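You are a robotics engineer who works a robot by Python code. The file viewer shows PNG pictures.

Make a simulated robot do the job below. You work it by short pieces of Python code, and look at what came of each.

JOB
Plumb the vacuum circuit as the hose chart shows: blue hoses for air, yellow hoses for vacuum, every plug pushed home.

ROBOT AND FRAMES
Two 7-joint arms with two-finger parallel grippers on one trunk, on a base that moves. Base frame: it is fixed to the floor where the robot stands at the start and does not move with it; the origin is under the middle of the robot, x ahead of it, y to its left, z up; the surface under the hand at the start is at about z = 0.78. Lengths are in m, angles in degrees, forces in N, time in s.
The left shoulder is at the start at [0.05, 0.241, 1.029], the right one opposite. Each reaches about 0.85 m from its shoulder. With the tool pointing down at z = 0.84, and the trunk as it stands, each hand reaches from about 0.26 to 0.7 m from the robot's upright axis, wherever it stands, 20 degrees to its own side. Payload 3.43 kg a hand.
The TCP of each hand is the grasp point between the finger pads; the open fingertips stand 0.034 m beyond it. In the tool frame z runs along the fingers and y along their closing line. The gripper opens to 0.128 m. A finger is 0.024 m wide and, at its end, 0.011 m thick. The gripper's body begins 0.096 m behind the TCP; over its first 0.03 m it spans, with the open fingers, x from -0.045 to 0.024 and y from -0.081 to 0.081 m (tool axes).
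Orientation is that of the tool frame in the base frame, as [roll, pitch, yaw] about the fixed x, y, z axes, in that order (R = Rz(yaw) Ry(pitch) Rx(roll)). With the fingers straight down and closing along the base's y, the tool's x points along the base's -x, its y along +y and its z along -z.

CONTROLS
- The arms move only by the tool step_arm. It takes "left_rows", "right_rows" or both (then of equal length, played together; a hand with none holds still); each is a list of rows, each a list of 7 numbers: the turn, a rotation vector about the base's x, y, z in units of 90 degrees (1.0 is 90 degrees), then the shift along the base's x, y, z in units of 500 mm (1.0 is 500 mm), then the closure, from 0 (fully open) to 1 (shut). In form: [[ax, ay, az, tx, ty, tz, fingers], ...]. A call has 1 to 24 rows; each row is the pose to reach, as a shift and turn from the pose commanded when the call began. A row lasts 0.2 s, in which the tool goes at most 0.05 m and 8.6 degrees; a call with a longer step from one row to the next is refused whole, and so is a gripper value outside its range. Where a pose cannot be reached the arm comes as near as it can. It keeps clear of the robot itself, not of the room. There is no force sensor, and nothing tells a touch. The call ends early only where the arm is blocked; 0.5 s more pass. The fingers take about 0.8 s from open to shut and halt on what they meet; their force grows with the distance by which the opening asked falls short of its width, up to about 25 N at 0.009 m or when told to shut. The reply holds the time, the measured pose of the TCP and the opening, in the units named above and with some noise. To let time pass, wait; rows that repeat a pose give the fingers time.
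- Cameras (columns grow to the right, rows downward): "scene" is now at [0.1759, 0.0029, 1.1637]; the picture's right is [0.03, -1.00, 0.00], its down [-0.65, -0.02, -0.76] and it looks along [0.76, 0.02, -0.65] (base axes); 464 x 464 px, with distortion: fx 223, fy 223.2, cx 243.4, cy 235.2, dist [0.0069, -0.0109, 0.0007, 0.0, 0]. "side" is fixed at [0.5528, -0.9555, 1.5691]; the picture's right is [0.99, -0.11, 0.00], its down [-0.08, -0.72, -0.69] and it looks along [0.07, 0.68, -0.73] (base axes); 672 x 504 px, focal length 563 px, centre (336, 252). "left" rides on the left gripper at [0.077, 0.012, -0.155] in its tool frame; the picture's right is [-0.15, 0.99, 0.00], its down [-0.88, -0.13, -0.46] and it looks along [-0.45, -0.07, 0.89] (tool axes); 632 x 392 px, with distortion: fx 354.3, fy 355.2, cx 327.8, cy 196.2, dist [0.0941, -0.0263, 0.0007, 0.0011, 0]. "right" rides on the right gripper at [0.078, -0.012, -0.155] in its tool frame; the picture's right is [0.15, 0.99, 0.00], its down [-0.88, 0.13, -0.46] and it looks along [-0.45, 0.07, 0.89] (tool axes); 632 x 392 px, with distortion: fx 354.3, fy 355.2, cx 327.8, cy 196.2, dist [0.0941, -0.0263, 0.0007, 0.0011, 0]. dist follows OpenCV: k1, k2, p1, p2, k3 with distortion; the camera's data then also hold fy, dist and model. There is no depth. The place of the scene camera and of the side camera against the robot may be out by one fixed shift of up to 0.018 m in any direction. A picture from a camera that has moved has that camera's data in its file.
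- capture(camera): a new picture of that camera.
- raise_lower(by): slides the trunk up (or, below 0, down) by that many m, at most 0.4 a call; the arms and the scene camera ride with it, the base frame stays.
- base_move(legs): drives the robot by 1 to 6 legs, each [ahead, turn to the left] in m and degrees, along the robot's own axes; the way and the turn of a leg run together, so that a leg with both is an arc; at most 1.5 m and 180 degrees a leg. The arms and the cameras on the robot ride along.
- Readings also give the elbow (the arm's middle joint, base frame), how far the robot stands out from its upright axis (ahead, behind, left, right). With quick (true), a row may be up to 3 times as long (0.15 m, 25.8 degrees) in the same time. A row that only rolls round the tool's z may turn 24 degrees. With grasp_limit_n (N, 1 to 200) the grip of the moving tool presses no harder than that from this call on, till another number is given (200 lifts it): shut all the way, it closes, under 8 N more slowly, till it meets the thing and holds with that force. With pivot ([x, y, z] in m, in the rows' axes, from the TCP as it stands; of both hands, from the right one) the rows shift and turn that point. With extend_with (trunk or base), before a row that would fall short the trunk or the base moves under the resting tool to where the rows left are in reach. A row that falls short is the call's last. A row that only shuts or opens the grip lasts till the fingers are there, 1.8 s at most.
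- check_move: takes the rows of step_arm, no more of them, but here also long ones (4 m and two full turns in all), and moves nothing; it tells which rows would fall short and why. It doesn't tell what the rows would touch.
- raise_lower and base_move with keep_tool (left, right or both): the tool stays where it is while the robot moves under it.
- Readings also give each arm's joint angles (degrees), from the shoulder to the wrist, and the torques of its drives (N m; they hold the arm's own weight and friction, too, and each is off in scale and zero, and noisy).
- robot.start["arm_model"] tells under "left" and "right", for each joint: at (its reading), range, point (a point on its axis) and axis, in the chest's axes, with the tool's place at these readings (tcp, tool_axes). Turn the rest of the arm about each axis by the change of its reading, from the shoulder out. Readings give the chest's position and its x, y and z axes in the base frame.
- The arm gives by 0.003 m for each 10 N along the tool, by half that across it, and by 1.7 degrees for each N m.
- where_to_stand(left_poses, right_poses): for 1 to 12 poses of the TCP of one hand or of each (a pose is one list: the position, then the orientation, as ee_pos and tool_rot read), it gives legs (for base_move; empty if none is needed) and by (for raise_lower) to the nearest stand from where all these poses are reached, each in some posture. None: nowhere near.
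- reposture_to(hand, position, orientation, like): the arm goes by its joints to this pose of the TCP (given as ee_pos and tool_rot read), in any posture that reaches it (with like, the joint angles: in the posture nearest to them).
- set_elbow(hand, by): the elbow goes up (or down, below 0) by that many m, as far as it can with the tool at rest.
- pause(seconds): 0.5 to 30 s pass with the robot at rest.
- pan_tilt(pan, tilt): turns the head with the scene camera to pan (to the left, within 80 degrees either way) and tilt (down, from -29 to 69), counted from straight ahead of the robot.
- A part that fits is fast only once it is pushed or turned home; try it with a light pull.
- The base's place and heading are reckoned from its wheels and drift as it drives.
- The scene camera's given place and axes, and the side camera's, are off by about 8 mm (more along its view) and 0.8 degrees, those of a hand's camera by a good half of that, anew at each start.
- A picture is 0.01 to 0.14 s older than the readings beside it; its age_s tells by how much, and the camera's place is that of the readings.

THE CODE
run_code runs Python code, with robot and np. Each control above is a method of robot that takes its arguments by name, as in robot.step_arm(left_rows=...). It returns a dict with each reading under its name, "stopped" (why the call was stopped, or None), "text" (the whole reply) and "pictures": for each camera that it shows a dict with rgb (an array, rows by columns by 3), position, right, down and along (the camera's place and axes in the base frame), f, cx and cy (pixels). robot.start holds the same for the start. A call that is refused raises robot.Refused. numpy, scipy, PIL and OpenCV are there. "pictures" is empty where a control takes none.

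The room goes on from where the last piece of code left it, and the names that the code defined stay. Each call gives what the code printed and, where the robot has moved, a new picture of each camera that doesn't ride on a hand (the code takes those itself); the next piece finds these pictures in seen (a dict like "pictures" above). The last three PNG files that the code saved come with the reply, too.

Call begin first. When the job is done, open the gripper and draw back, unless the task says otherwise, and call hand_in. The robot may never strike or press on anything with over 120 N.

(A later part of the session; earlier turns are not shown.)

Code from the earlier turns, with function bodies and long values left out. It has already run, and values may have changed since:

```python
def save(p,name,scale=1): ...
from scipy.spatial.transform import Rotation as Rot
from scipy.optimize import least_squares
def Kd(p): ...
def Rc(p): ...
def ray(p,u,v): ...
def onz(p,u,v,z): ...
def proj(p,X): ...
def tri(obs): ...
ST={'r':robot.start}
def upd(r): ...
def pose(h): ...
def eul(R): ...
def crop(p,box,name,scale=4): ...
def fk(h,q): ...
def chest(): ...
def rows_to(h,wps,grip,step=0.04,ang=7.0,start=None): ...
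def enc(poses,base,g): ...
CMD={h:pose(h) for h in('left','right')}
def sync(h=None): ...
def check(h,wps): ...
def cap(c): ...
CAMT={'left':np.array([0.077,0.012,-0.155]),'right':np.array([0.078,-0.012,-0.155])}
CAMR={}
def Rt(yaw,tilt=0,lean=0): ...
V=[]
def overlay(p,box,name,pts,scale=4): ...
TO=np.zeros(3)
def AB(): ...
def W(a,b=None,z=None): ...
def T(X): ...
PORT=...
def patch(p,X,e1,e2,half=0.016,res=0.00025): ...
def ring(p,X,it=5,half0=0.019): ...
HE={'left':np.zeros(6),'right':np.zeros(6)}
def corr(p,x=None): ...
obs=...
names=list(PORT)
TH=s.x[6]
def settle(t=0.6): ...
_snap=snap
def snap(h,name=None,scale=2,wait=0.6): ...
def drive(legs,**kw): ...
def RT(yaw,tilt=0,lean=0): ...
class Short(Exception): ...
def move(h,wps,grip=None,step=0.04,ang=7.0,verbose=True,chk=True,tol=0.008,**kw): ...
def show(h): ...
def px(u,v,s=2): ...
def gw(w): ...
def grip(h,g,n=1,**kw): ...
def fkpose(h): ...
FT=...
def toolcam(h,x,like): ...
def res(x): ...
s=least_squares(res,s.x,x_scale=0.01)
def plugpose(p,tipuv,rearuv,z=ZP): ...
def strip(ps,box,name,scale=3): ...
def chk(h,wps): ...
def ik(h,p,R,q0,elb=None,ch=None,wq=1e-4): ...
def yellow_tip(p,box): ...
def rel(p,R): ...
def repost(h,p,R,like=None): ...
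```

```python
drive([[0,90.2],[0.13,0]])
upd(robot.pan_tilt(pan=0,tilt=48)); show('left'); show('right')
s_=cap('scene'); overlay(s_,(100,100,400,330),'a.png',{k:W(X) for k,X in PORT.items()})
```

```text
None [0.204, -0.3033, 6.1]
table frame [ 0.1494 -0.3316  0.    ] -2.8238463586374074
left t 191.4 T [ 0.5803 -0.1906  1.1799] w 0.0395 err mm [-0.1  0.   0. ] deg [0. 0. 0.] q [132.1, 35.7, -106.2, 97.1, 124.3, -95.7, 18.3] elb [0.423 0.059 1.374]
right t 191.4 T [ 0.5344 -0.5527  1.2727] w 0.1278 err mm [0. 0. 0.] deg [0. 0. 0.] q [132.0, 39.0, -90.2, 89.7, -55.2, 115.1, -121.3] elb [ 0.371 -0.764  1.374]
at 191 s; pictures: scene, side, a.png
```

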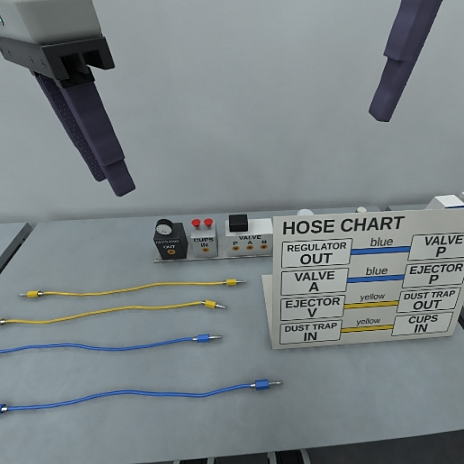

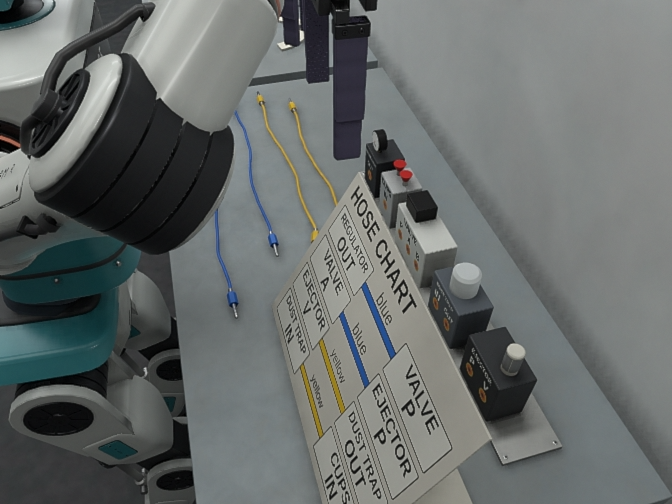

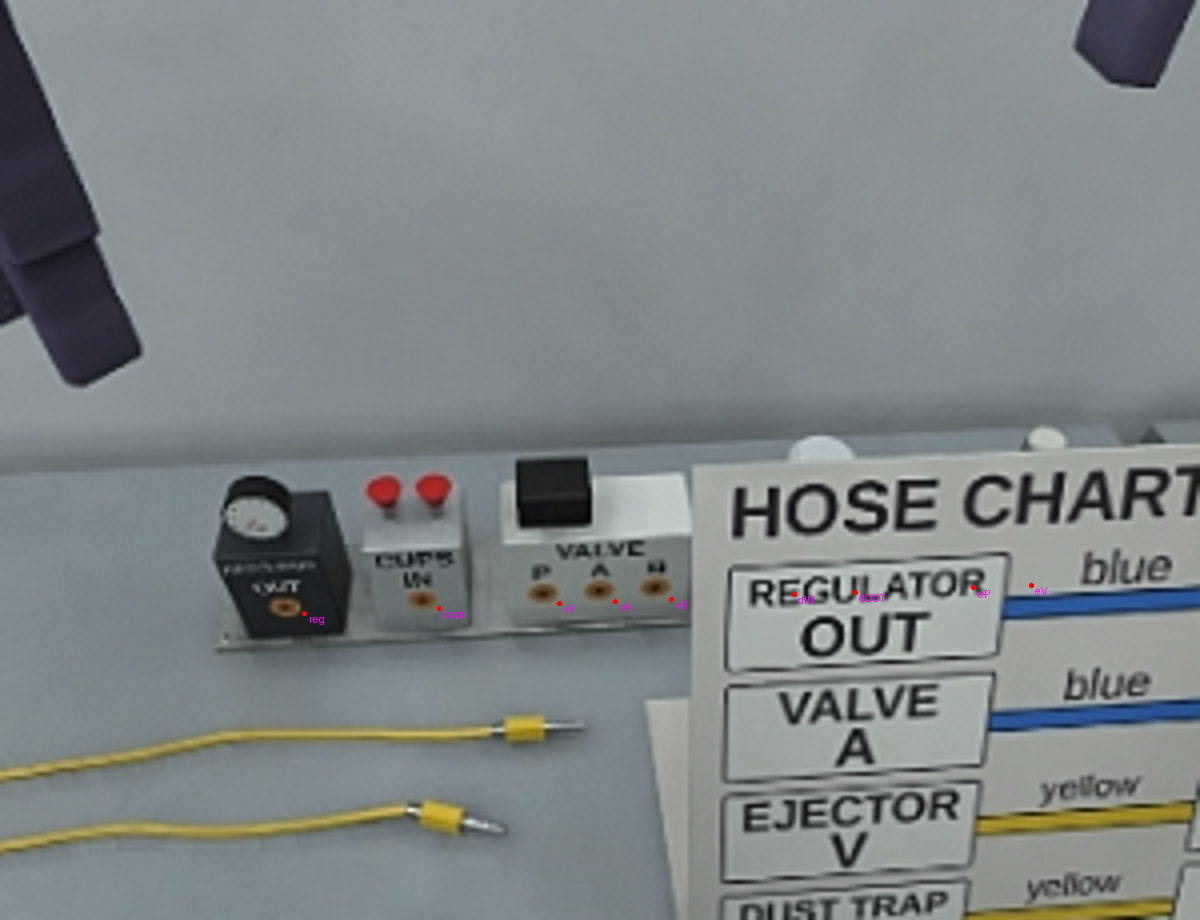

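```python
def snap(h,name=None,scale=2,wait=0.6):
    if wait: settle(wait)
    p=_snap(h,name,scale); p['cmd']=CMD[h]; p['fk']=fkpose(h); p['w']=ST['r'][h+'_gripper_width']; return p
N0=len(V)
move('left',[(W(0.58,-0.19,1.05),RT(-20,15)),(W(0.62,-0.22,0.90),RT(0,45))],grip=0.0); snap('left','a.png')
move('left',[(W(0.64,-0.30,0.90),RT(0,35))]); snap('left')
move('left',[(W(0.63,-0.29,0.95),RT(-35,35))]); snap('left','b.png')
move('left',[(W(0.64,-0.29,1.0),RT(-62,30))]); snap('left','c.png')
for i in range(N0,len(V)):
    for k,X in PORT.items():
        d=ring(corr(V[i]),W(X))
        if d: print(i,k,d['uv'].round(1),round(d['area']),round(d['sx'],1),round(d['sy'],1),T(d['X']))
```

```text
left t 194.0 T [ 0.6186 -0.2203  0.9006] w 0.1279 err mm [-1.4 -0.3  0.6] deg [-0.1  0.1 -0.1] q [96.8, 29.9, -127.6, 128.8, 27.5, -78.5, 121.2] elb [0.498 0.035 1.224]
view 33
left t 195.8 T [ 0.6384 -0.2982  0.8997] w 0.1279 err mm [-1.6  1.8 -0.3] deg [ 0.3 -0.2 -0.2] q [96.2, 17.8, -117.7, 113.0, 48.7, -73.2, 111.2] elb [ 0.519 -0.029  1.226]
view 34
left t 197.8 T [ 0.63   -0.2892  0.9499] w 0.1279 err mm [-0.   0.8 -0.1] deg [-0.  -0.1 -0.1] q [108.1, 34.6, -122.7, 121.9, 53.7, -46.0, 72.9] elb [0.48  0.056 1.276]
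view 35
left t 199.8 T [ 0.6402 -0.2897  1.0015] w 0.1279 err mm [0.2 0.3 1.5] deg [-0.2 -0.2  0.4] q [114.0, 38.3, -119.2, 110.8, 98.4, -41.1, 9.4] elb [0.46  0.073 1.299]
view 36
33 reg [389.4 139. ] 266 5.3 5.3 [ 0.7101 -0.1693  0.8259]
33 cups [275.8 155.5] 247 4.9 5.0 [ 0.7101 -0.2618  0.8266]
33 vP [176.6 169. ] 225 5.1 5.1 [ 0.7101 -0.3442  0.8271]
33 vA [129.7 175.3] 225 5.1 5.0 [ 0.7101 -0.3829  0.8273]
33 vB [ 82.4 181.6] 229 5.0 5.1 [ 0.7101 -0.4215  0.8276]
34 reg [499.8 136.7] 267 5.3 5.2 [ 0.7101 -0.1693  0.8262]
34 cups [373.3 155.6] 232 5.1 5.1 [ 0.7101 -0.2621  0.8271]
34 vP [267.9 171. ] 221 5.1 5.1 [ 0.7101 -0.3447  0.828 ]
34 vA [220.2 177.3] 196 4.6 5.2 [ 0.7101 -0.3826  0.828 ]
34 vB [169.3 184.3] 192 4.7 5.0 [ 0.7101 -0.4229  0.8282]
34 dIN [ 61.7 199.8] 231 5.1 5.1 [ 0.7101 -0.5067  0.8296]
35 cups [409.3  79.5] 222 5.0 5.1 [ 0.7101 -0.2587  0.8297]
35 vP [328.5 131.4] 220 4.9 5.0 [ 0.7101 -0.3401  0.8305]
35 vA [298.4 150.6] 218 4.9 4.9 [ 0.7101 -0.3783  0.8309]
35 vB [272.  167.4] 206 4.8 4.9 [ 0.7101 -0.4161  0.8314]
35 dIN [223.1 198.1] 224 4.8 4.9 [ 0.7101 -0.4991  0.8323]
36 vP [364.9  87. ] 211 4.8 5.0 [ 0.7101 -0.3364  0.8365]
36 vA [348.  116.6] 193 4.7 4.8 [ 0.7101 -0.374   0.8371]
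36 vB [333.7 141.7] 178 4.6 4.7 [ 0.7101 -0.4116  0.8379]
36 dIN [299.5 201.2] 158 4.6 4.7 [ 0.7101 -0.533   0.8397]
36 eP [276.8 240.8] 112 5.3 5.2 [ 0.7101 -0.6514  0.8416]
at 200 s; pictures: scene, side, a.png, b.png, c.png
```

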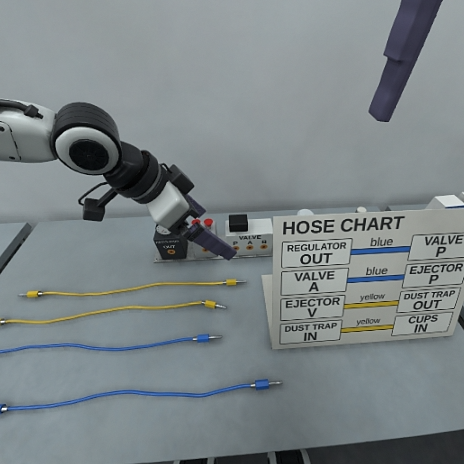

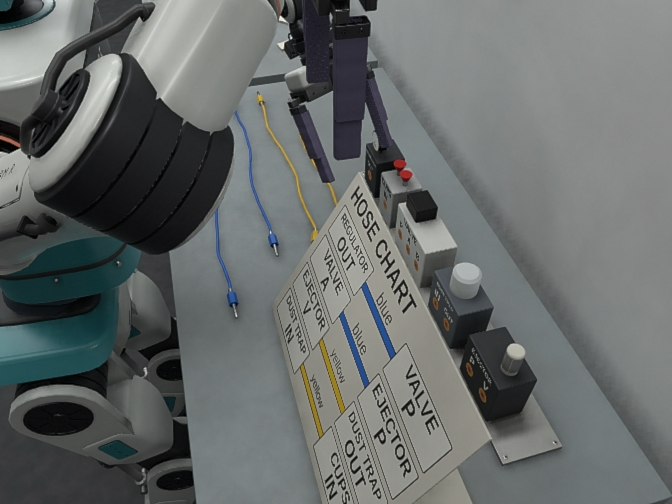

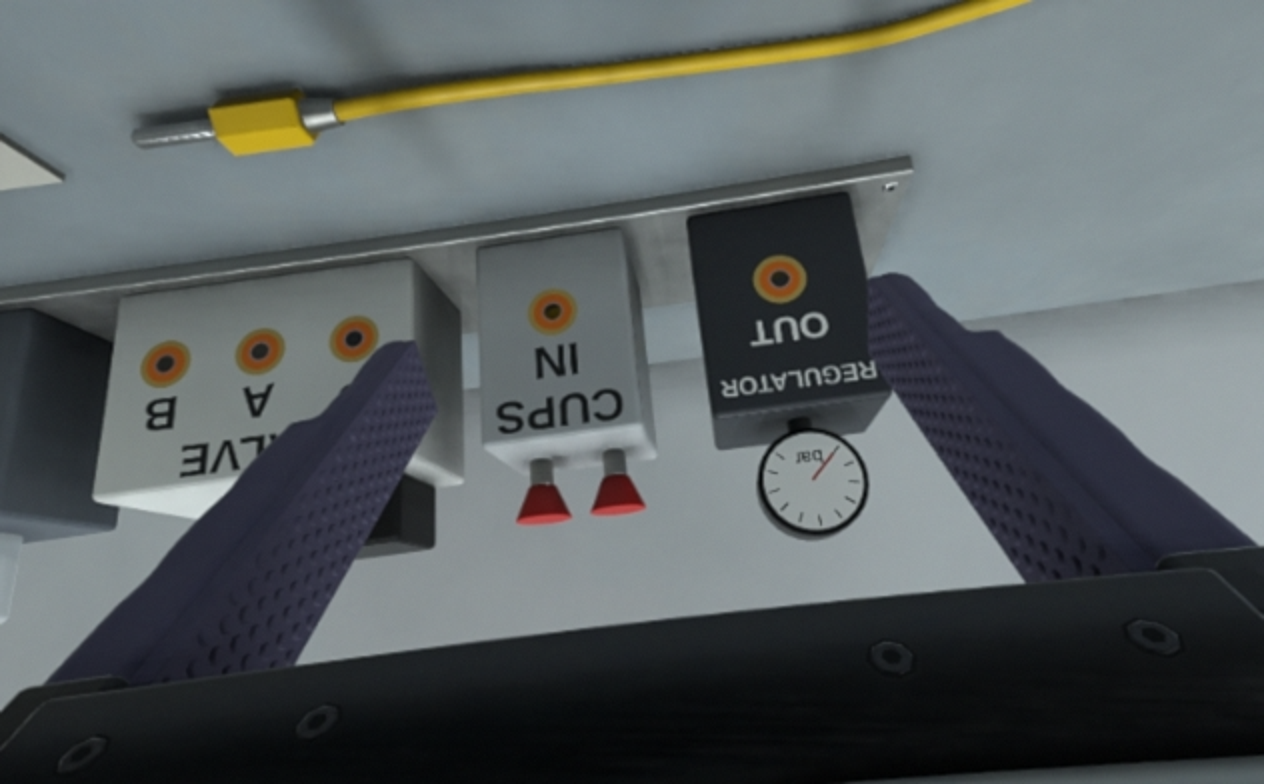

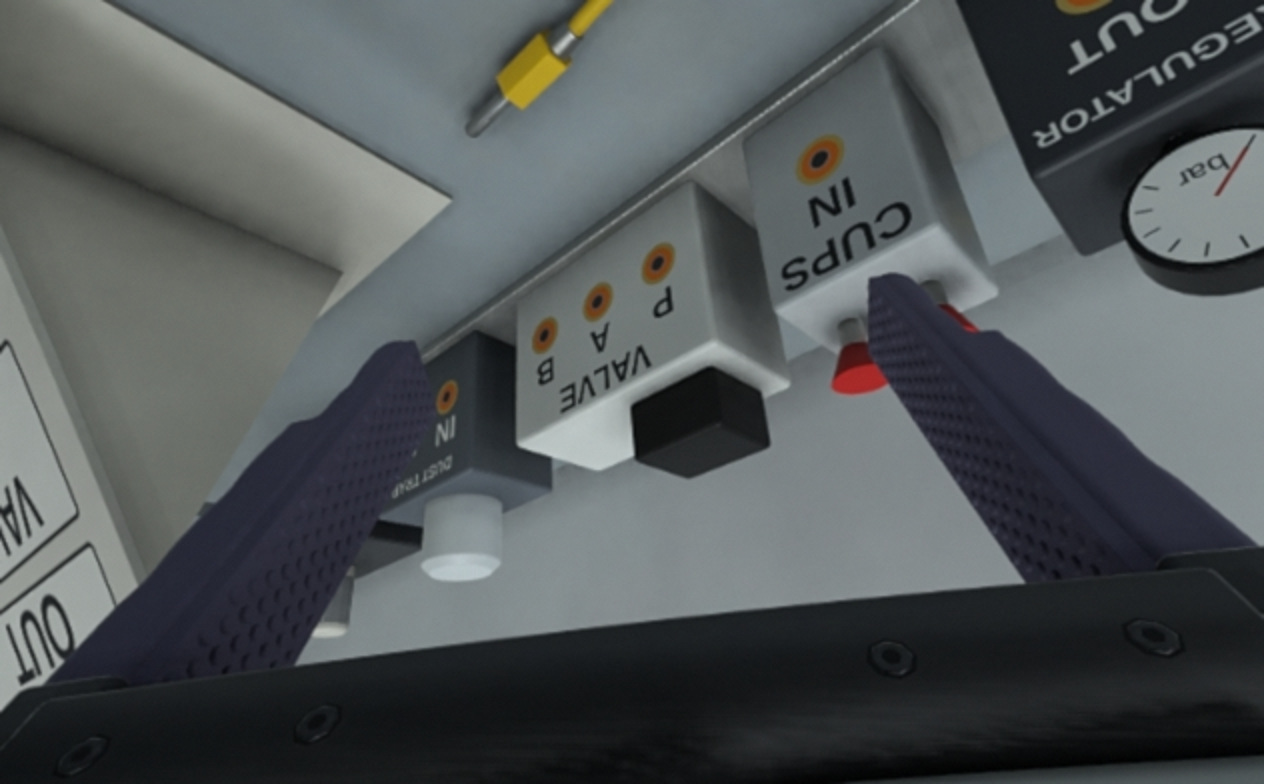

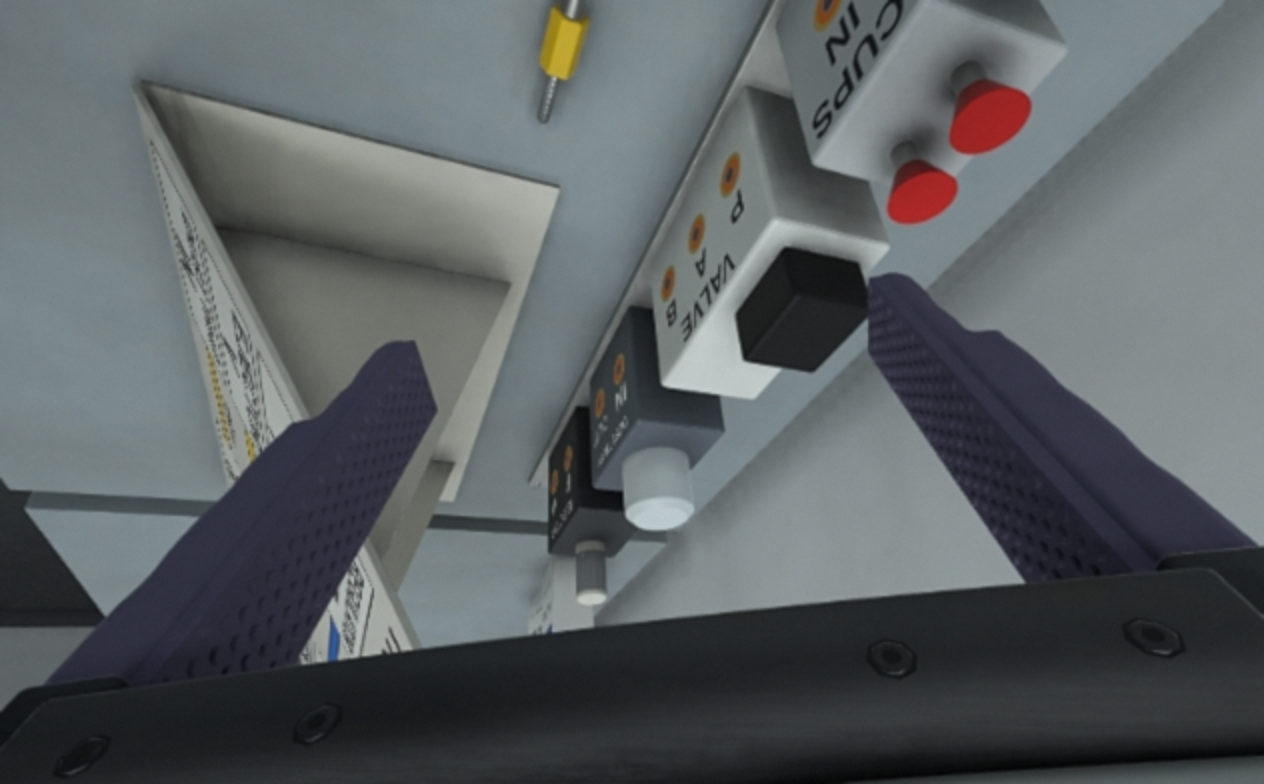

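```python
OBS={}   # (view,port)->uv
for i,k,u,v in obs: OBS[(i,k)]=np.array([u,v])
STN={i:0 for i in range(5)}
for i in range(33,37): STN[i]=1
for i,k,u,v in [(33,'reg',389.4,139),(33,'cups',275.8,155.5),(33,'vP',176.6,169),(33,'vA',129.7,175.3),(33,'vB',82.4,181.6),(34,'reg',499.8,136.7),(34,'cups',373.3,155.6),(34,'vP',267.9,171),(34,'dIN',61.7,199.8),
 (35,'cups',409.3,79.5),(35,'vP',328.5,131.4),(35,'vA',298.4,150.6),(35,'vB',272,167.4),(35,'dIN',223.1,198.1),(36,'vP',364.9,87),(36,'vA',348,116.6),(36,'vB',333.7,141.7),(36,'dOUT',299.5,201.2),(36,'eV',276.8,240.8),(36,'dIN',309.2,184),(36,'eP',283.5,229)]: OBS[(i,k)]=np.array([u,v])
FT['right']=[]
PB={k:s.x[9+j] for j,k in enumerate(names)}; PZ=0.8235; PA=0.711
STP={0:np.array([s.x[6],0,0]),1:np.array([s.x[6],0.006,0])}   # th, origin x,y
def camfromtool(h,P,R,like):
    q=dict(like); q['position']=P+R.apply(CAMT[h]); q['right'],q['down'],q['along']=(R*CAMR[h]).as_matrix().T; q['h']=h; return q
def toolfromcam(p):
    R=Rot.from_matrix(Rc(p))*CAMR[p['h']].inv(); return p['position']-R.apply(CAMT[p['h']]),R
def src(p,mode):
    if mode=='cam' or 'cmd' not in p: return p
    if mode=='avg':
        L=[toolfromcam(p),p['tool']]
        return camfromtool(p['h'],np.mean([l[0] for l in L],0),Rot.concatenate([l[1] for l in L]).mean(),p)
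    return camfromtool(p['h'],*p[mode],p)
def fproj(p,X):
    c=(np.atleast_2d(X)-p['position'])@Rc(p); x=c[:,0]/c[:,2]; y=c[:,1]/c[:,2]; k1,k2,p1,p2,_=p['dist']; r2=x*x+y*y; g=1+k1*r2+k2*r2*r2
    return np.c_[p['f']*(x*g+2*p1*x*y+p2*(r2+2*x*x))+p['cx'],p['fy']*(y*g+p1*(r2+2*y*y)+2*p2*x*y)+p['cy']]
def BA(mode='cam',apply=True,sp=0.0008,sr=0.0015,verbose=True):
    global PZ,TH,TO,DV
    views=sorted({i for i,k in OBS}); sts=sorted(STP)
    base={i:src(V[i],mode) for i in views}
    by={i:[k for (j,k) in OBS if j==i] for i in views}; UV={i:np.array([OBS[(i,k)] for k in by[i]]) for i in views}
    x0=np.r_[HE['left'],HE['right'],[PB[k] for k in names],PZ,np.concatenate([STP[t] for t in sts]),np.zeros(6*len(views))]
    o1=22; o2=o1+3*len(sts)
    def f(x):
        r=[]
        for n,i in enumerate(views):
            h=V[i]['h']; he=x[:6] if h=='left' else x[6:12]; dv=x[o2+6*n:o2+6*n+6]
            th,ox,oy=x[o1+3*sts.index(STN[i]):][:3]; A=np.array([np.cos(th),np.sin(th),0]);B=np.array([-A[1],A[0],0])
            X=np.array([PA*A+x[12+names.index(k)]*B+[ox,oy,x[21]] for k in by[i]])
            r.append(((fproj(corr(base[i],he+dv),X)-UV[i])/0.3).ravel())
        nr=sum(len(a) for a in r)
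        for h,he in (('left',x[:6]),('right',x[6:12])):
            tc=toolcam(h,he,V[0])
            if FT[h]: r.append((fproj(tc,np.array([[xx,sg*w_/2,0.034] for w_,(xx,sg),uv in FT[h]]))-np.array([f_[2] for f_ in FT[h]])).ravel()/1.5)
            r.append(he[:3]/0.004); r.append(he[3:]/0.008)
        r.append(x[o2:]/np.tile([sp]*3+[sr]*3,len(views)))
        r.append([(x[12]-PB['reg'])/1e-4,(x[21]-0.8235)/0.002])
        f.nr=nr
        return np.concatenate(r)
    s=least_squares(f,x0,x_scale=0.001,loss='soft_l1',f_scale=2.0,max_nfev=25); x=s.x
    dv=x[o2:].reshape(-1,6)
    print(mode,'cost',round(s.cost,1),'px rms',np.sqrt(np.mean(s.fun[:f.nr]**2)).round(2)*0.3,'dv rms mm',(dv[:,:3].std()*1000).round(2))
    if verbose:
        print('HE L',x[:3]*1000,np.degrees(x[3:6]),'R',x[6:9]*1000,np.degrees(x[9:12])); print('b',x[12:21],'z',x[21]); print('st',[(t,np.degrees(x[o1+3*n]).round(2),x[o1+3*n+1:o1+3*n+3]) for n,t in enumerate(sts)])
    if apply:
        HE['left']=x[:6]; HE['right']=x[6:12]; PZ=x[21]
        for j,k in enumerate(names): PB[k]=x[12+j]; PORT[k]=[PA,PB[k],PZ]
        for n,t in enumerate(sts): STP[t]=x[o1+3*n:o1+3*n+3]
        TH=STP[sts[-1]][0]; TO=np.array([*STP[sts[-1]][1:],0]); DV=dict(zip(views,dv))
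    return s
def detect(i,keys=None,verbose=True,gate=0.007):
    out={}
    for k in (keys or names):
        d=ring(corr(V[i]),W(PORT[k]),half0=0.016)
        if d and 150<d['area']<330 and abs(d['sx']-d['sy'])<0.45 and np.linalg.norm(d['X']-W(PORT[k]))<gate:
            out[k]=d; OBS[(i,k)]=d['uv']
    STN[i]=max(STP)
    if verbose: print(i,{k:((T(d['X'])-PORT[k])[1:]*1000).round(1).tolist() for k,d in out.items()})
    return out
BA()
for i in range(33,37): detect(i)
sb=BA()
```

```text
cam cost 20.8 px rms 0.129 dv rms mm 0.49
HE L [ 1.1847 -3.735  -2.3722] [-0.0399  0.5485 -0.0363] R [-0.  0.  0.] [ 0. -0. -0.]
b [-0.1712 -0.2661 -0.351  -0.3909 -0.4308 -0.5185 -0.5626 -0.6491 -0.692 ] z 0.8225552830052555
st [(0, np.float64(9.07), array([0.0022, 0.0029])), (1, np.float64(9.34), array([ 0.0051, -0.0004]))]
33 {'reg': [-0.9, 0.2], 'cups': [-0.8, 0.1], 'vP': [-0.6, -0.0], 'vA': [-0.6, -0.1], 'vB': [-0.5, -0.1]}
34 {'reg': [1.1, -0.4], 'cups': [0.8, -0.4], 'vP': [0.5, -0.3], 'vB': [-0.5, -0.8], 'dIN': [-0.1, -0.3]}
35 {'cups': [0.7, 0.1], 'vP': [1.1, 0.1], 'vA': [1.2, 0.1], 'vB': [1.6, 0.2], 'dIN': [2.1, 0.2]}
36 {'vP': [-0.6, -1.1], 'vA': [-0.8, -1.1], 'vB': [-1.2, -1.0], 'dIN': [-2.0, -1.5], 'dOUT': [-1.2, -1.2]}
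cam cost 23.3 px rms 0.144 dv rms mm 0.5
HE L [ 1.2885 -3.6905 -2.3374] [-0.0284  0.5225 -0.0495] R [0. 0. 0.] [-0. -0. -0.]
b [-0.1712 -0.2661 -0.3509 -0.3909 -0.4309 -0.5184 -0.5625 -0.649  -0.6919] z 0.8225476096060877
st [(0, np.float64(9.06), array([0.0021, 0.003 ])), (1, np.float64(9.34), array([ 0.005 , -0.0006]))]
at 200 s; pictures: none, as the robot has not moved
```

```python
move('left',[(W(0.58,-0.15,1.08),RT(-50,20)),(W(0.52,0.10,1.12),RT(-30,10))])
move('right',[(W(0.58,-0.52,1.18),RT(0,10))]); snap('right','a.png')
move('right',[(W(0.66,-0.66,1.14),RT(-15,5))]); snap('right','b.png')
move('right',[(W(0.66,-0.50,1.14),RT(-15,5))]); snap('right','c.png')
```

```text
left t 203.3 T [0.5223 0.1009 1.1196] w 0.1279 err mm [ 2.3  0.9 -0.4] deg [-0.1 -0.2 -0. ] q [142.4, 91.6, -112.1, 110.5, 101.1, -108.5, -4.6] elb [0.24  0.215 1.207]
right t 204.3 T [ 0.5791 -0.5178  1.1799] w 0.1278 err mm [-0.9  2.2 -0.1] deg [-0.   0.1  0.4] q [128.6, 38.6, -100.2, 101.6, -66.4, 93.0, -121.8] elb [ 0.372 -0.764  1.359]
view 37
right t 206.4 T [ 0.6602 -0.6586  1.1403] w 0.1278 err mm [0.2 1.4 0.3] deg [-0.  -0.   0.3] q [122.0, 43.6, -108.5, 79.1, -72.0, 95.2, -135.5] elb [ 0.377 -0.786  1.323]
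view 38
right t 208.3 T [ 0.6611 -0.5004  1.1397] w 0.1278 err mm [ 1.1 -0.4 -0.3] deg [-0.1  0.  -0.1] q [119.8, 25.2, -104.4, 79.0, -68.0, 92.2, -117.2] elb [ 0.431 -0.702  1.343]
view 39
at 209 s; pictures: scene, side, a.png, b.png, c.png
```

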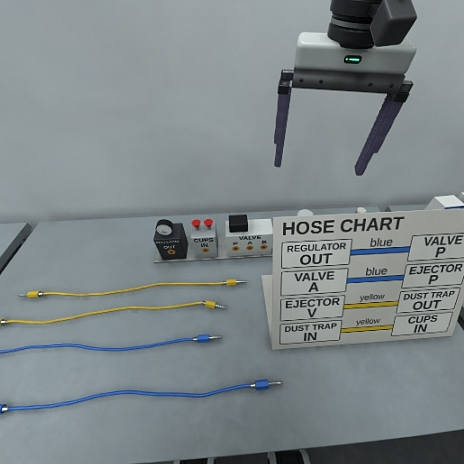

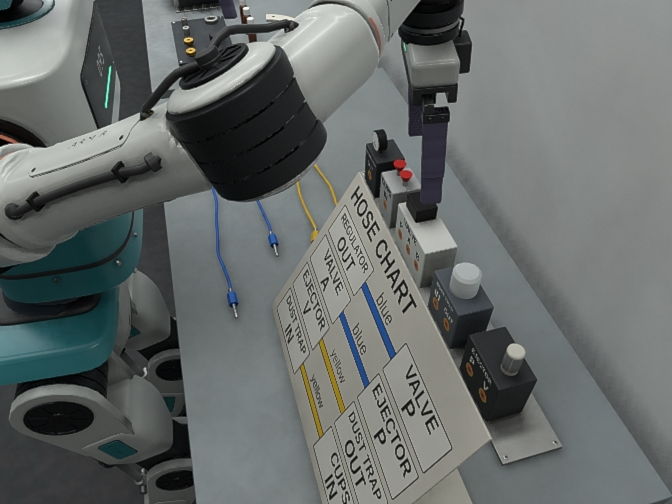

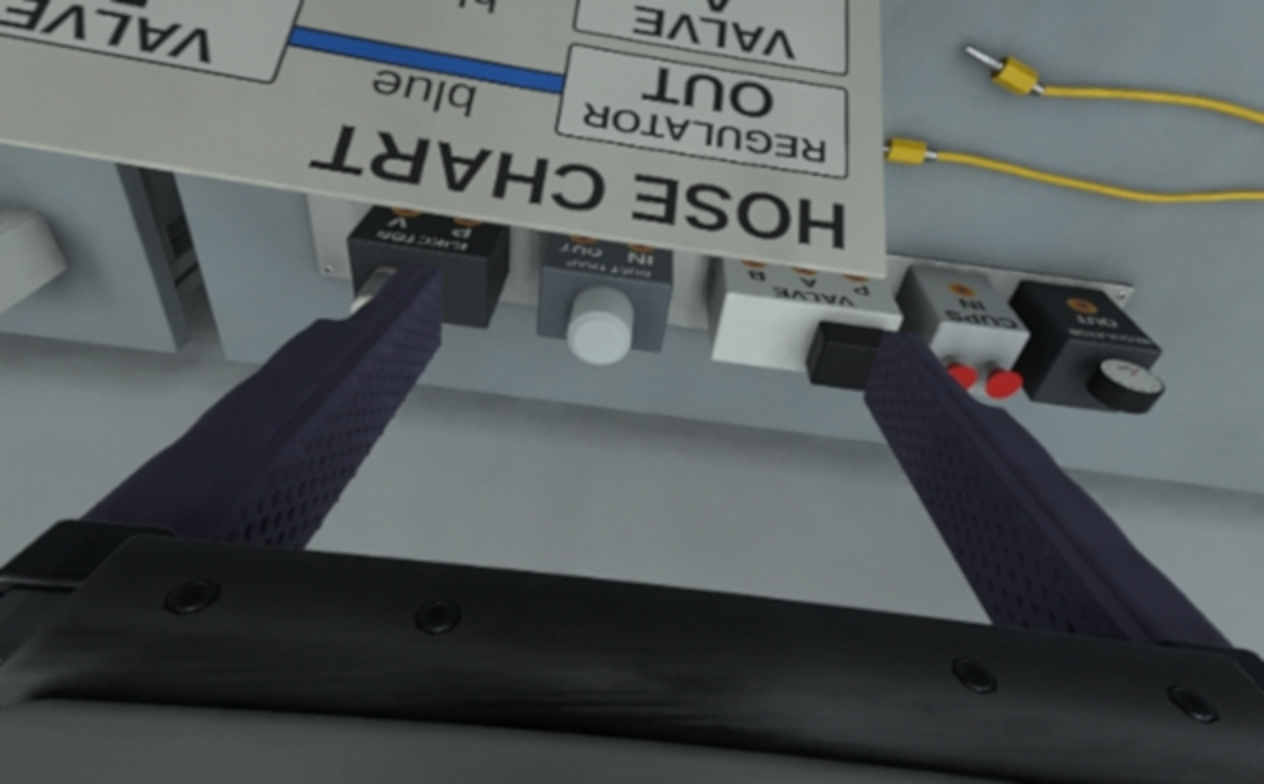

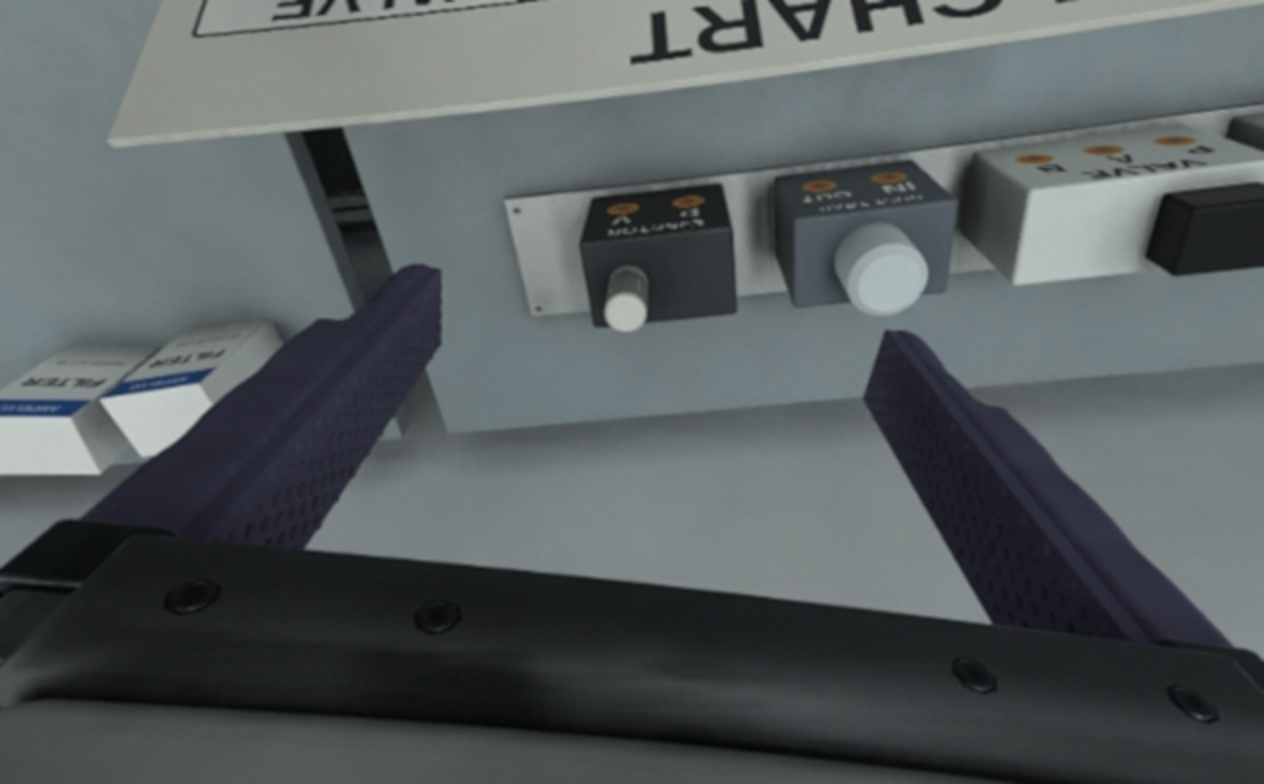

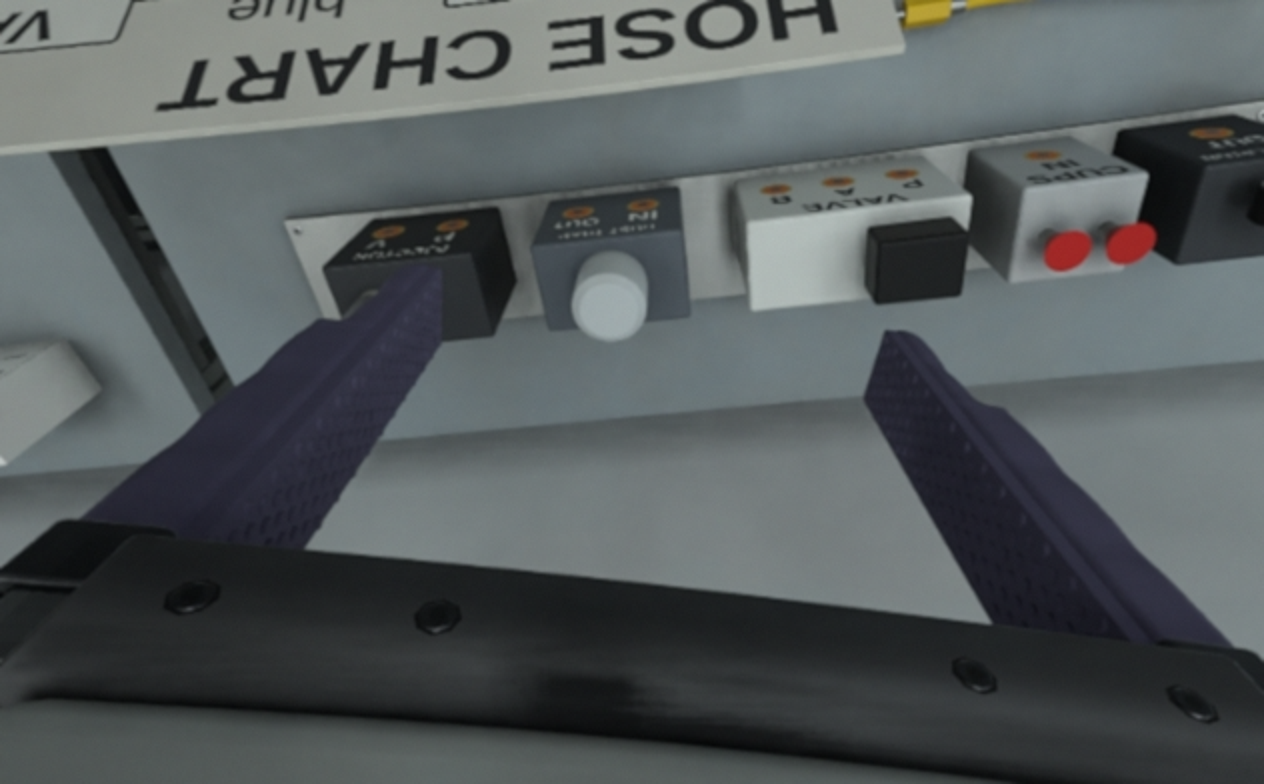

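```python
FT['right']=[(0.1278,[0.012,-1],px(441,271)),(0.1278,[-0.012,-1],px(441,343)),(0.1278,[0.012,1],px(886,332)),(0.1278,[-0.012,1],px(865,400))]
move('right',[(W(0.60,-0.28,1.13),RT(0,10)),(W(0.62,-0.26,0.93),RT(5,30))]); snap('right','a.png')
move('right',[(W(0.65,-0.27,0.88),RT(0,20))]); snap('right')
move('right',[(W(0.63,-0.24,0.92),RT(25,35))]); snap('right','b.png')
RV=[p for p in V if p['h']=='right']
CAMR['right']=Rot.from_matrix([(p['tool'][1].inv()*Rot.from_matrix(Rc(p))).as_matrix() for p in RV]).mean()
print(np.mean([p['tool'][1].inv().apply(p['position']-p['tool'][0]) for p in RV],0))
for i,k,u,v in [(38,'eV',623,209),(38,'eP',688,202),(38,'dOUT',819,187),(38,'dIN',888,178),(38,'vB',1034,160),(38,'vA',1104,151),(38,'vP',1174,142),(39,'eV',388,232),(39,'eP',452,225),(39,'dOUT',577,213),(39,'dIN',643,205),(39,'vB',776,190),(39,'vA',838,183),(39,'vP',901,174),(39,'cups',1043,156),(39,'reg',1211,134),(37,'cups',961,289),(37,'reg',1081,305)]:
    OBS[(i,k)]=np.array(px(u,v)); STN[i]=1
BA(verbose=False)
for i in range(37,len(V)): detect(i,gate=0.012)
sb=BA()
for n,o in {'TL':[(37,886,274),(39,904,49)],'T of CHART':[(37,311,168),(38,631,63),(39,157,109)]}.items():
    X,e=tri([(corr(V[i]),*px(u,v)) for i,u,v in o]); print(n,T(X),e)
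```

```text
right t 211.7 T [ 0.6194 -0.2603  0.9291] w 0.1278 err mm [-0.6 -0.3 -0.9] deg [-0.   0.1  0.1] q [109.5, -9.7, -121.4, 93.5, -104.9, 57.8, -76.9] elb [ 0.475 -0.523  1.294]
view 40
right t 213.1 T [ 0.6519 -0.2716  0.881 ] w 0.1278 err mm [ 1.9 -1.6  1. ] deg [-0.   0.2 -0. ] q [99.6, -9.8, -121.8, 76.7, -93.7, 57.5, -92.8] elb [ 0.488 -0.52   1.243]
view 41
right t 215.0 T [ 0.63   -0.2388  0.9199] w 0.1278 err mm [-0.   1.2 -0.1] deg [-0.3 -0.1  0.4] q [107.3, -6.2, -124.0, 96.1, -118.1, 46.2, -87.4] elb [ 0.482 -0.543  1.285]
view 42
[ 0.0779 -0.0113 -0.1562]
cam cost 33.3 px rms 0.156 dv rms mm 0.45
37 {'reg': [-0.6, 0.3], 'cups': [-0.7, 0.3]}
38 {'vA': [0.9, 0.0], 'vB': [1.2, -0.1], 'dIN': [0.4, 0.0], 'dOUT': [0.9, -0.6]}
39 {'reg': [0.5, -2.1], 'vP': [-0.3, -0.9], 'vB': [-0.2, -1.4], 'dIN': [-0.4, -0.3], 'dOUT': [0.0, 0.2], 'eP': [0.1, 0.2], 'eV': [-0.1, 0.4]}
40 {'reg': [0.7, 2.6], 'cups': [1.4, 3.0], 'vA': [2.8, 3.3], 'vB': [3.4, 3.5]}
41 {'cups': [0.9, 3.1], 'vB': [3.1, 3.6]}
42 {'reg': [0.6, 3.2], 'cups': [1.5, 3.5], 'vP': [2.5, 3.6]}
cam cost 39.0 px rms 0.147 dv rms mm 0.5
HE L [ 1.8349 -3.7361 -2.4436] [-0.095   0.4326  0.0023] R [-2.0873 -1.1185 -5.6516] [-0.1685  0.1403  0.3759]
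b [-0.1712 -0.266  -0.3508 -0.3907 -0.4307 -0.5185 -0.5625 -0.6485 -0.6921] z 0.8232481538594256
st [(0, np.float64(8.98), array([0.0021, 0.0041])), (1, np.float64(9.24), array([0.0056, 0.0012]))]
TL [ 0.6043 -0.4179  1.0404] [array([-0.3,  0. ]), array([ 0.5, -0.2])]
T of CHART [ 0.5977 -0.6624  1.0354] [array([-0. , -0.6]), array([ 0.3, -0.4]), array([-0.1,  1.2])]
at 216 s; pictures: scene, side, a.png, b.png
```

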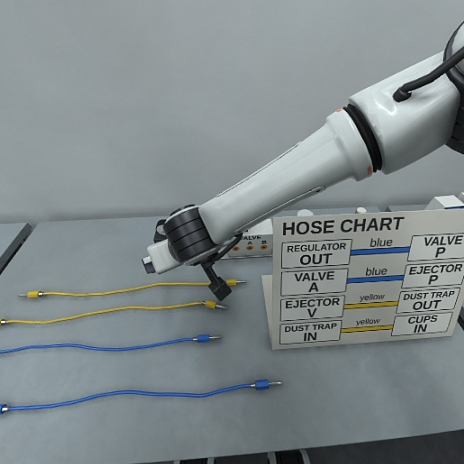

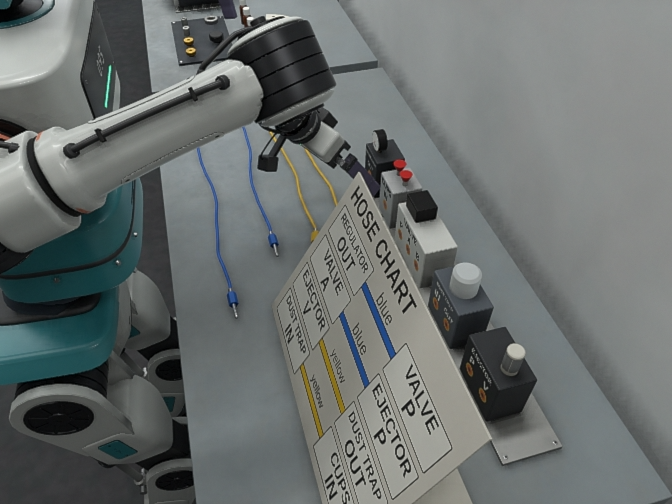

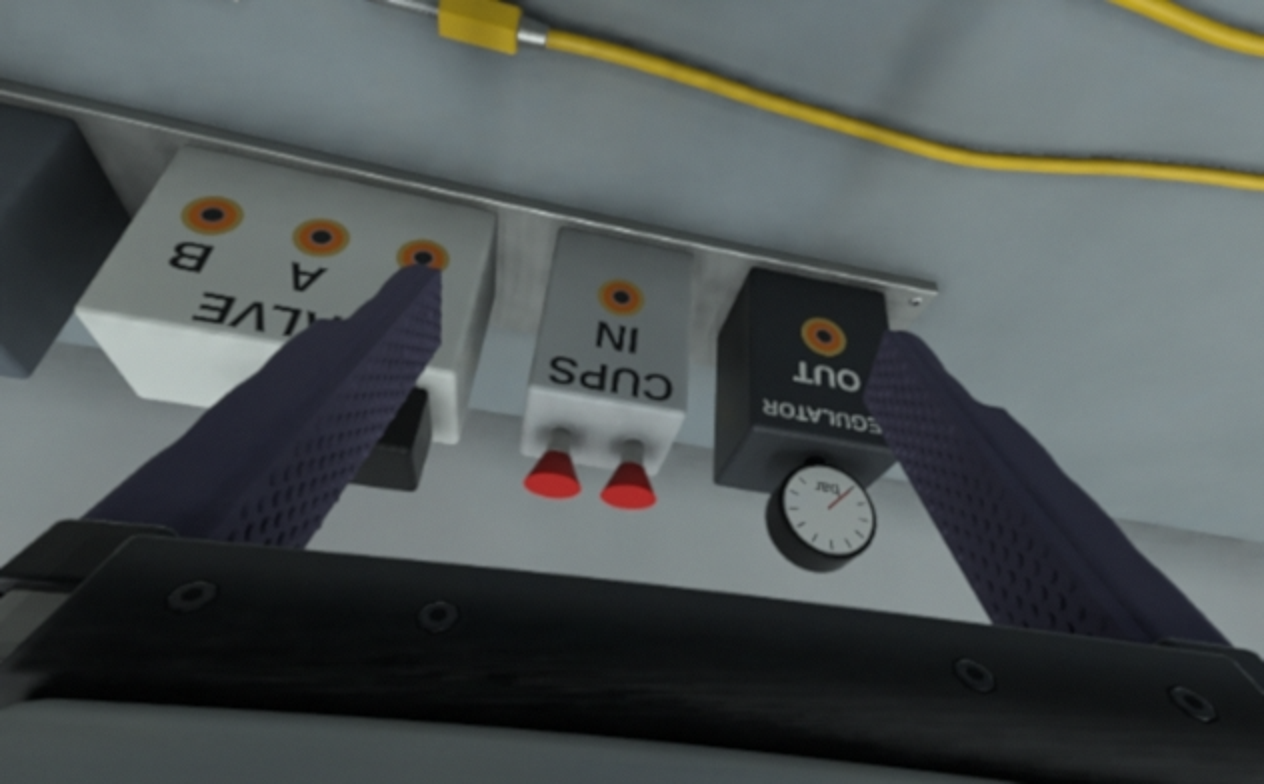

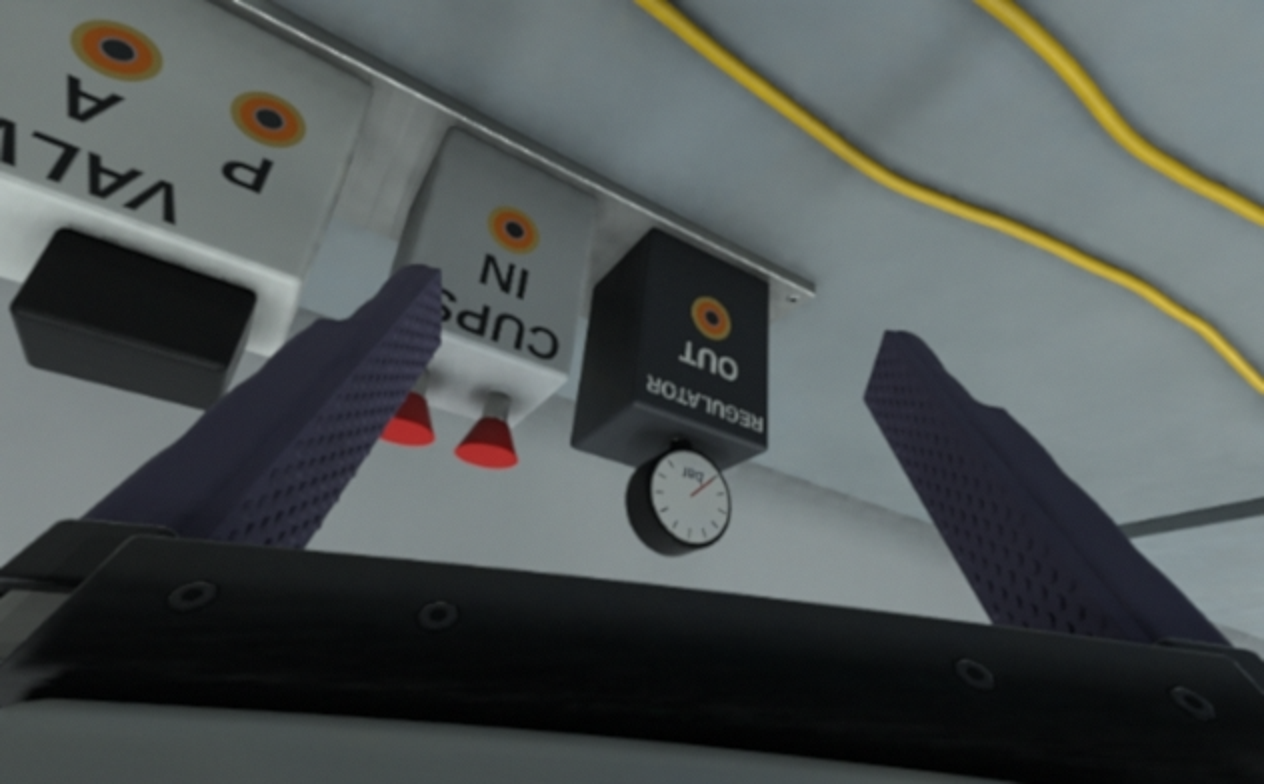

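```python
for m in ('cam','tool','cmd','fk','avg'): BA(m,apply=False,verbose=False)
for i in range(33,43):
    p=V[i]; ct=toolfromcam(p)[0]; best=ct+Rc(p)@DV[i][:3]
    print(i,'tool-cam',((T(p['tool'][0])-T(ct))*1000).round(1),'cmd-cam',((T(p['cmd'][0])-T(ct))*1000).round(1),'fk-cam',((T(p['fk'][0])-T(ct))*1000).round(1),'ba-cam',((T(best)-T(ct))*1000).round(1))
print(chk('right',[(W(0.60,-0.28,0.98),RT(30,10)),(W(0.62,-0.33,0.92),RT(90,0))]))
```

```text
cam cost 39.0 px rms 0.147 dv rms mm 0.5
tool cost 39.2 px rms 0.144 dv rms mm 0.51
cmd cost 53.1 px rms 0.159 dv rms mm 0.59
fk cost 36.2 px rms 0.144 dv rms mm 0.44
avg cost 35.9 px rms 0.144 dv rms mm 0.45
33 tool-cam [0.8 0.7 1.7] cmd-cam [2.1 0.9 1. ] fk-cam [2.  1.7 1.2] ba-cam [-0.   0.9  0.4]
34 tool-cam [1.5 0.5 2. ] cmd-cam [ 3.2 -1.3  2.4] fk-cam [1.9 0.4 0.8] ba-cam [ 1.1 -0.2  0. ]
35 tool-cam [ 0.2 -0.9  2.3] cmd-cam [-0.  -1.7  2.5] fk-cam [-0.1 -0.6  0.9] ba-cam [-0.4  0.1  0.7]
36 tool-cam [ 1.4 -0.4  1.7] cmd-cam [ 1.3 -0.7  0.5] fk-cam [ 0.5 -0.7  0.4] ba-cam [0.5 0.3 0.1]
37 tool-cam [-0.2 -0.2 -0.5] cmd-cam [ 0.9 -2.2 -0.7] fk-cam [-0.2 -0.8 -0.4] ba-cam [0.  0.4 0.2]
38 tool-cam [ 0.5 -0.6 -1.4] cmd-cam [ 0.3 -2.2 -1.7] fk-cam [ 0.4 -1.7 -1.3] ba-cam [ 0.2 -0.1 -0.3]
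39 tool-cam [ 0.6 -1.4 -0. ] cmd-cam [-0.6 -0.6  0.3] fk-cam [ 0.4 -1.1 -0.2] ba-cam [0.4 0.3 0.3]
40 tool-cam [ 0.1 -1.5 -1.9] cmd-cam [ 0.5 -0.6 -1.5] fk-cam [ 0.1 -1.8 -1.6] ba-cam [-0.6 -0.6 -0.3]
41 tool-cam [ 0.7 -1.  -2.1] cmd-cam [-0.9  0.2 -3.2] fk-cam [ 0.4 -1.5 -1.7] ba-cam [-0.5 -0.3 -0.6]
42 tool-cam [ 0.2  0.3 -1.3] cmd-cam [-0.1 -0.8 -1. ] fk-cam [ 0.5 -1.2 -1.5] ba-cam [-0.6 -0.7 -0.6]
right hand would fall short: row 2 (row 2: joint 7 at its end (1 is at the shoulder); short by 0.032 m and 25.0 degrees; another posture of the arm reaches the last pose; with extend_with the robot looks for a place from which the rows are in reach)
at 216 s; pictures: scene, side
```

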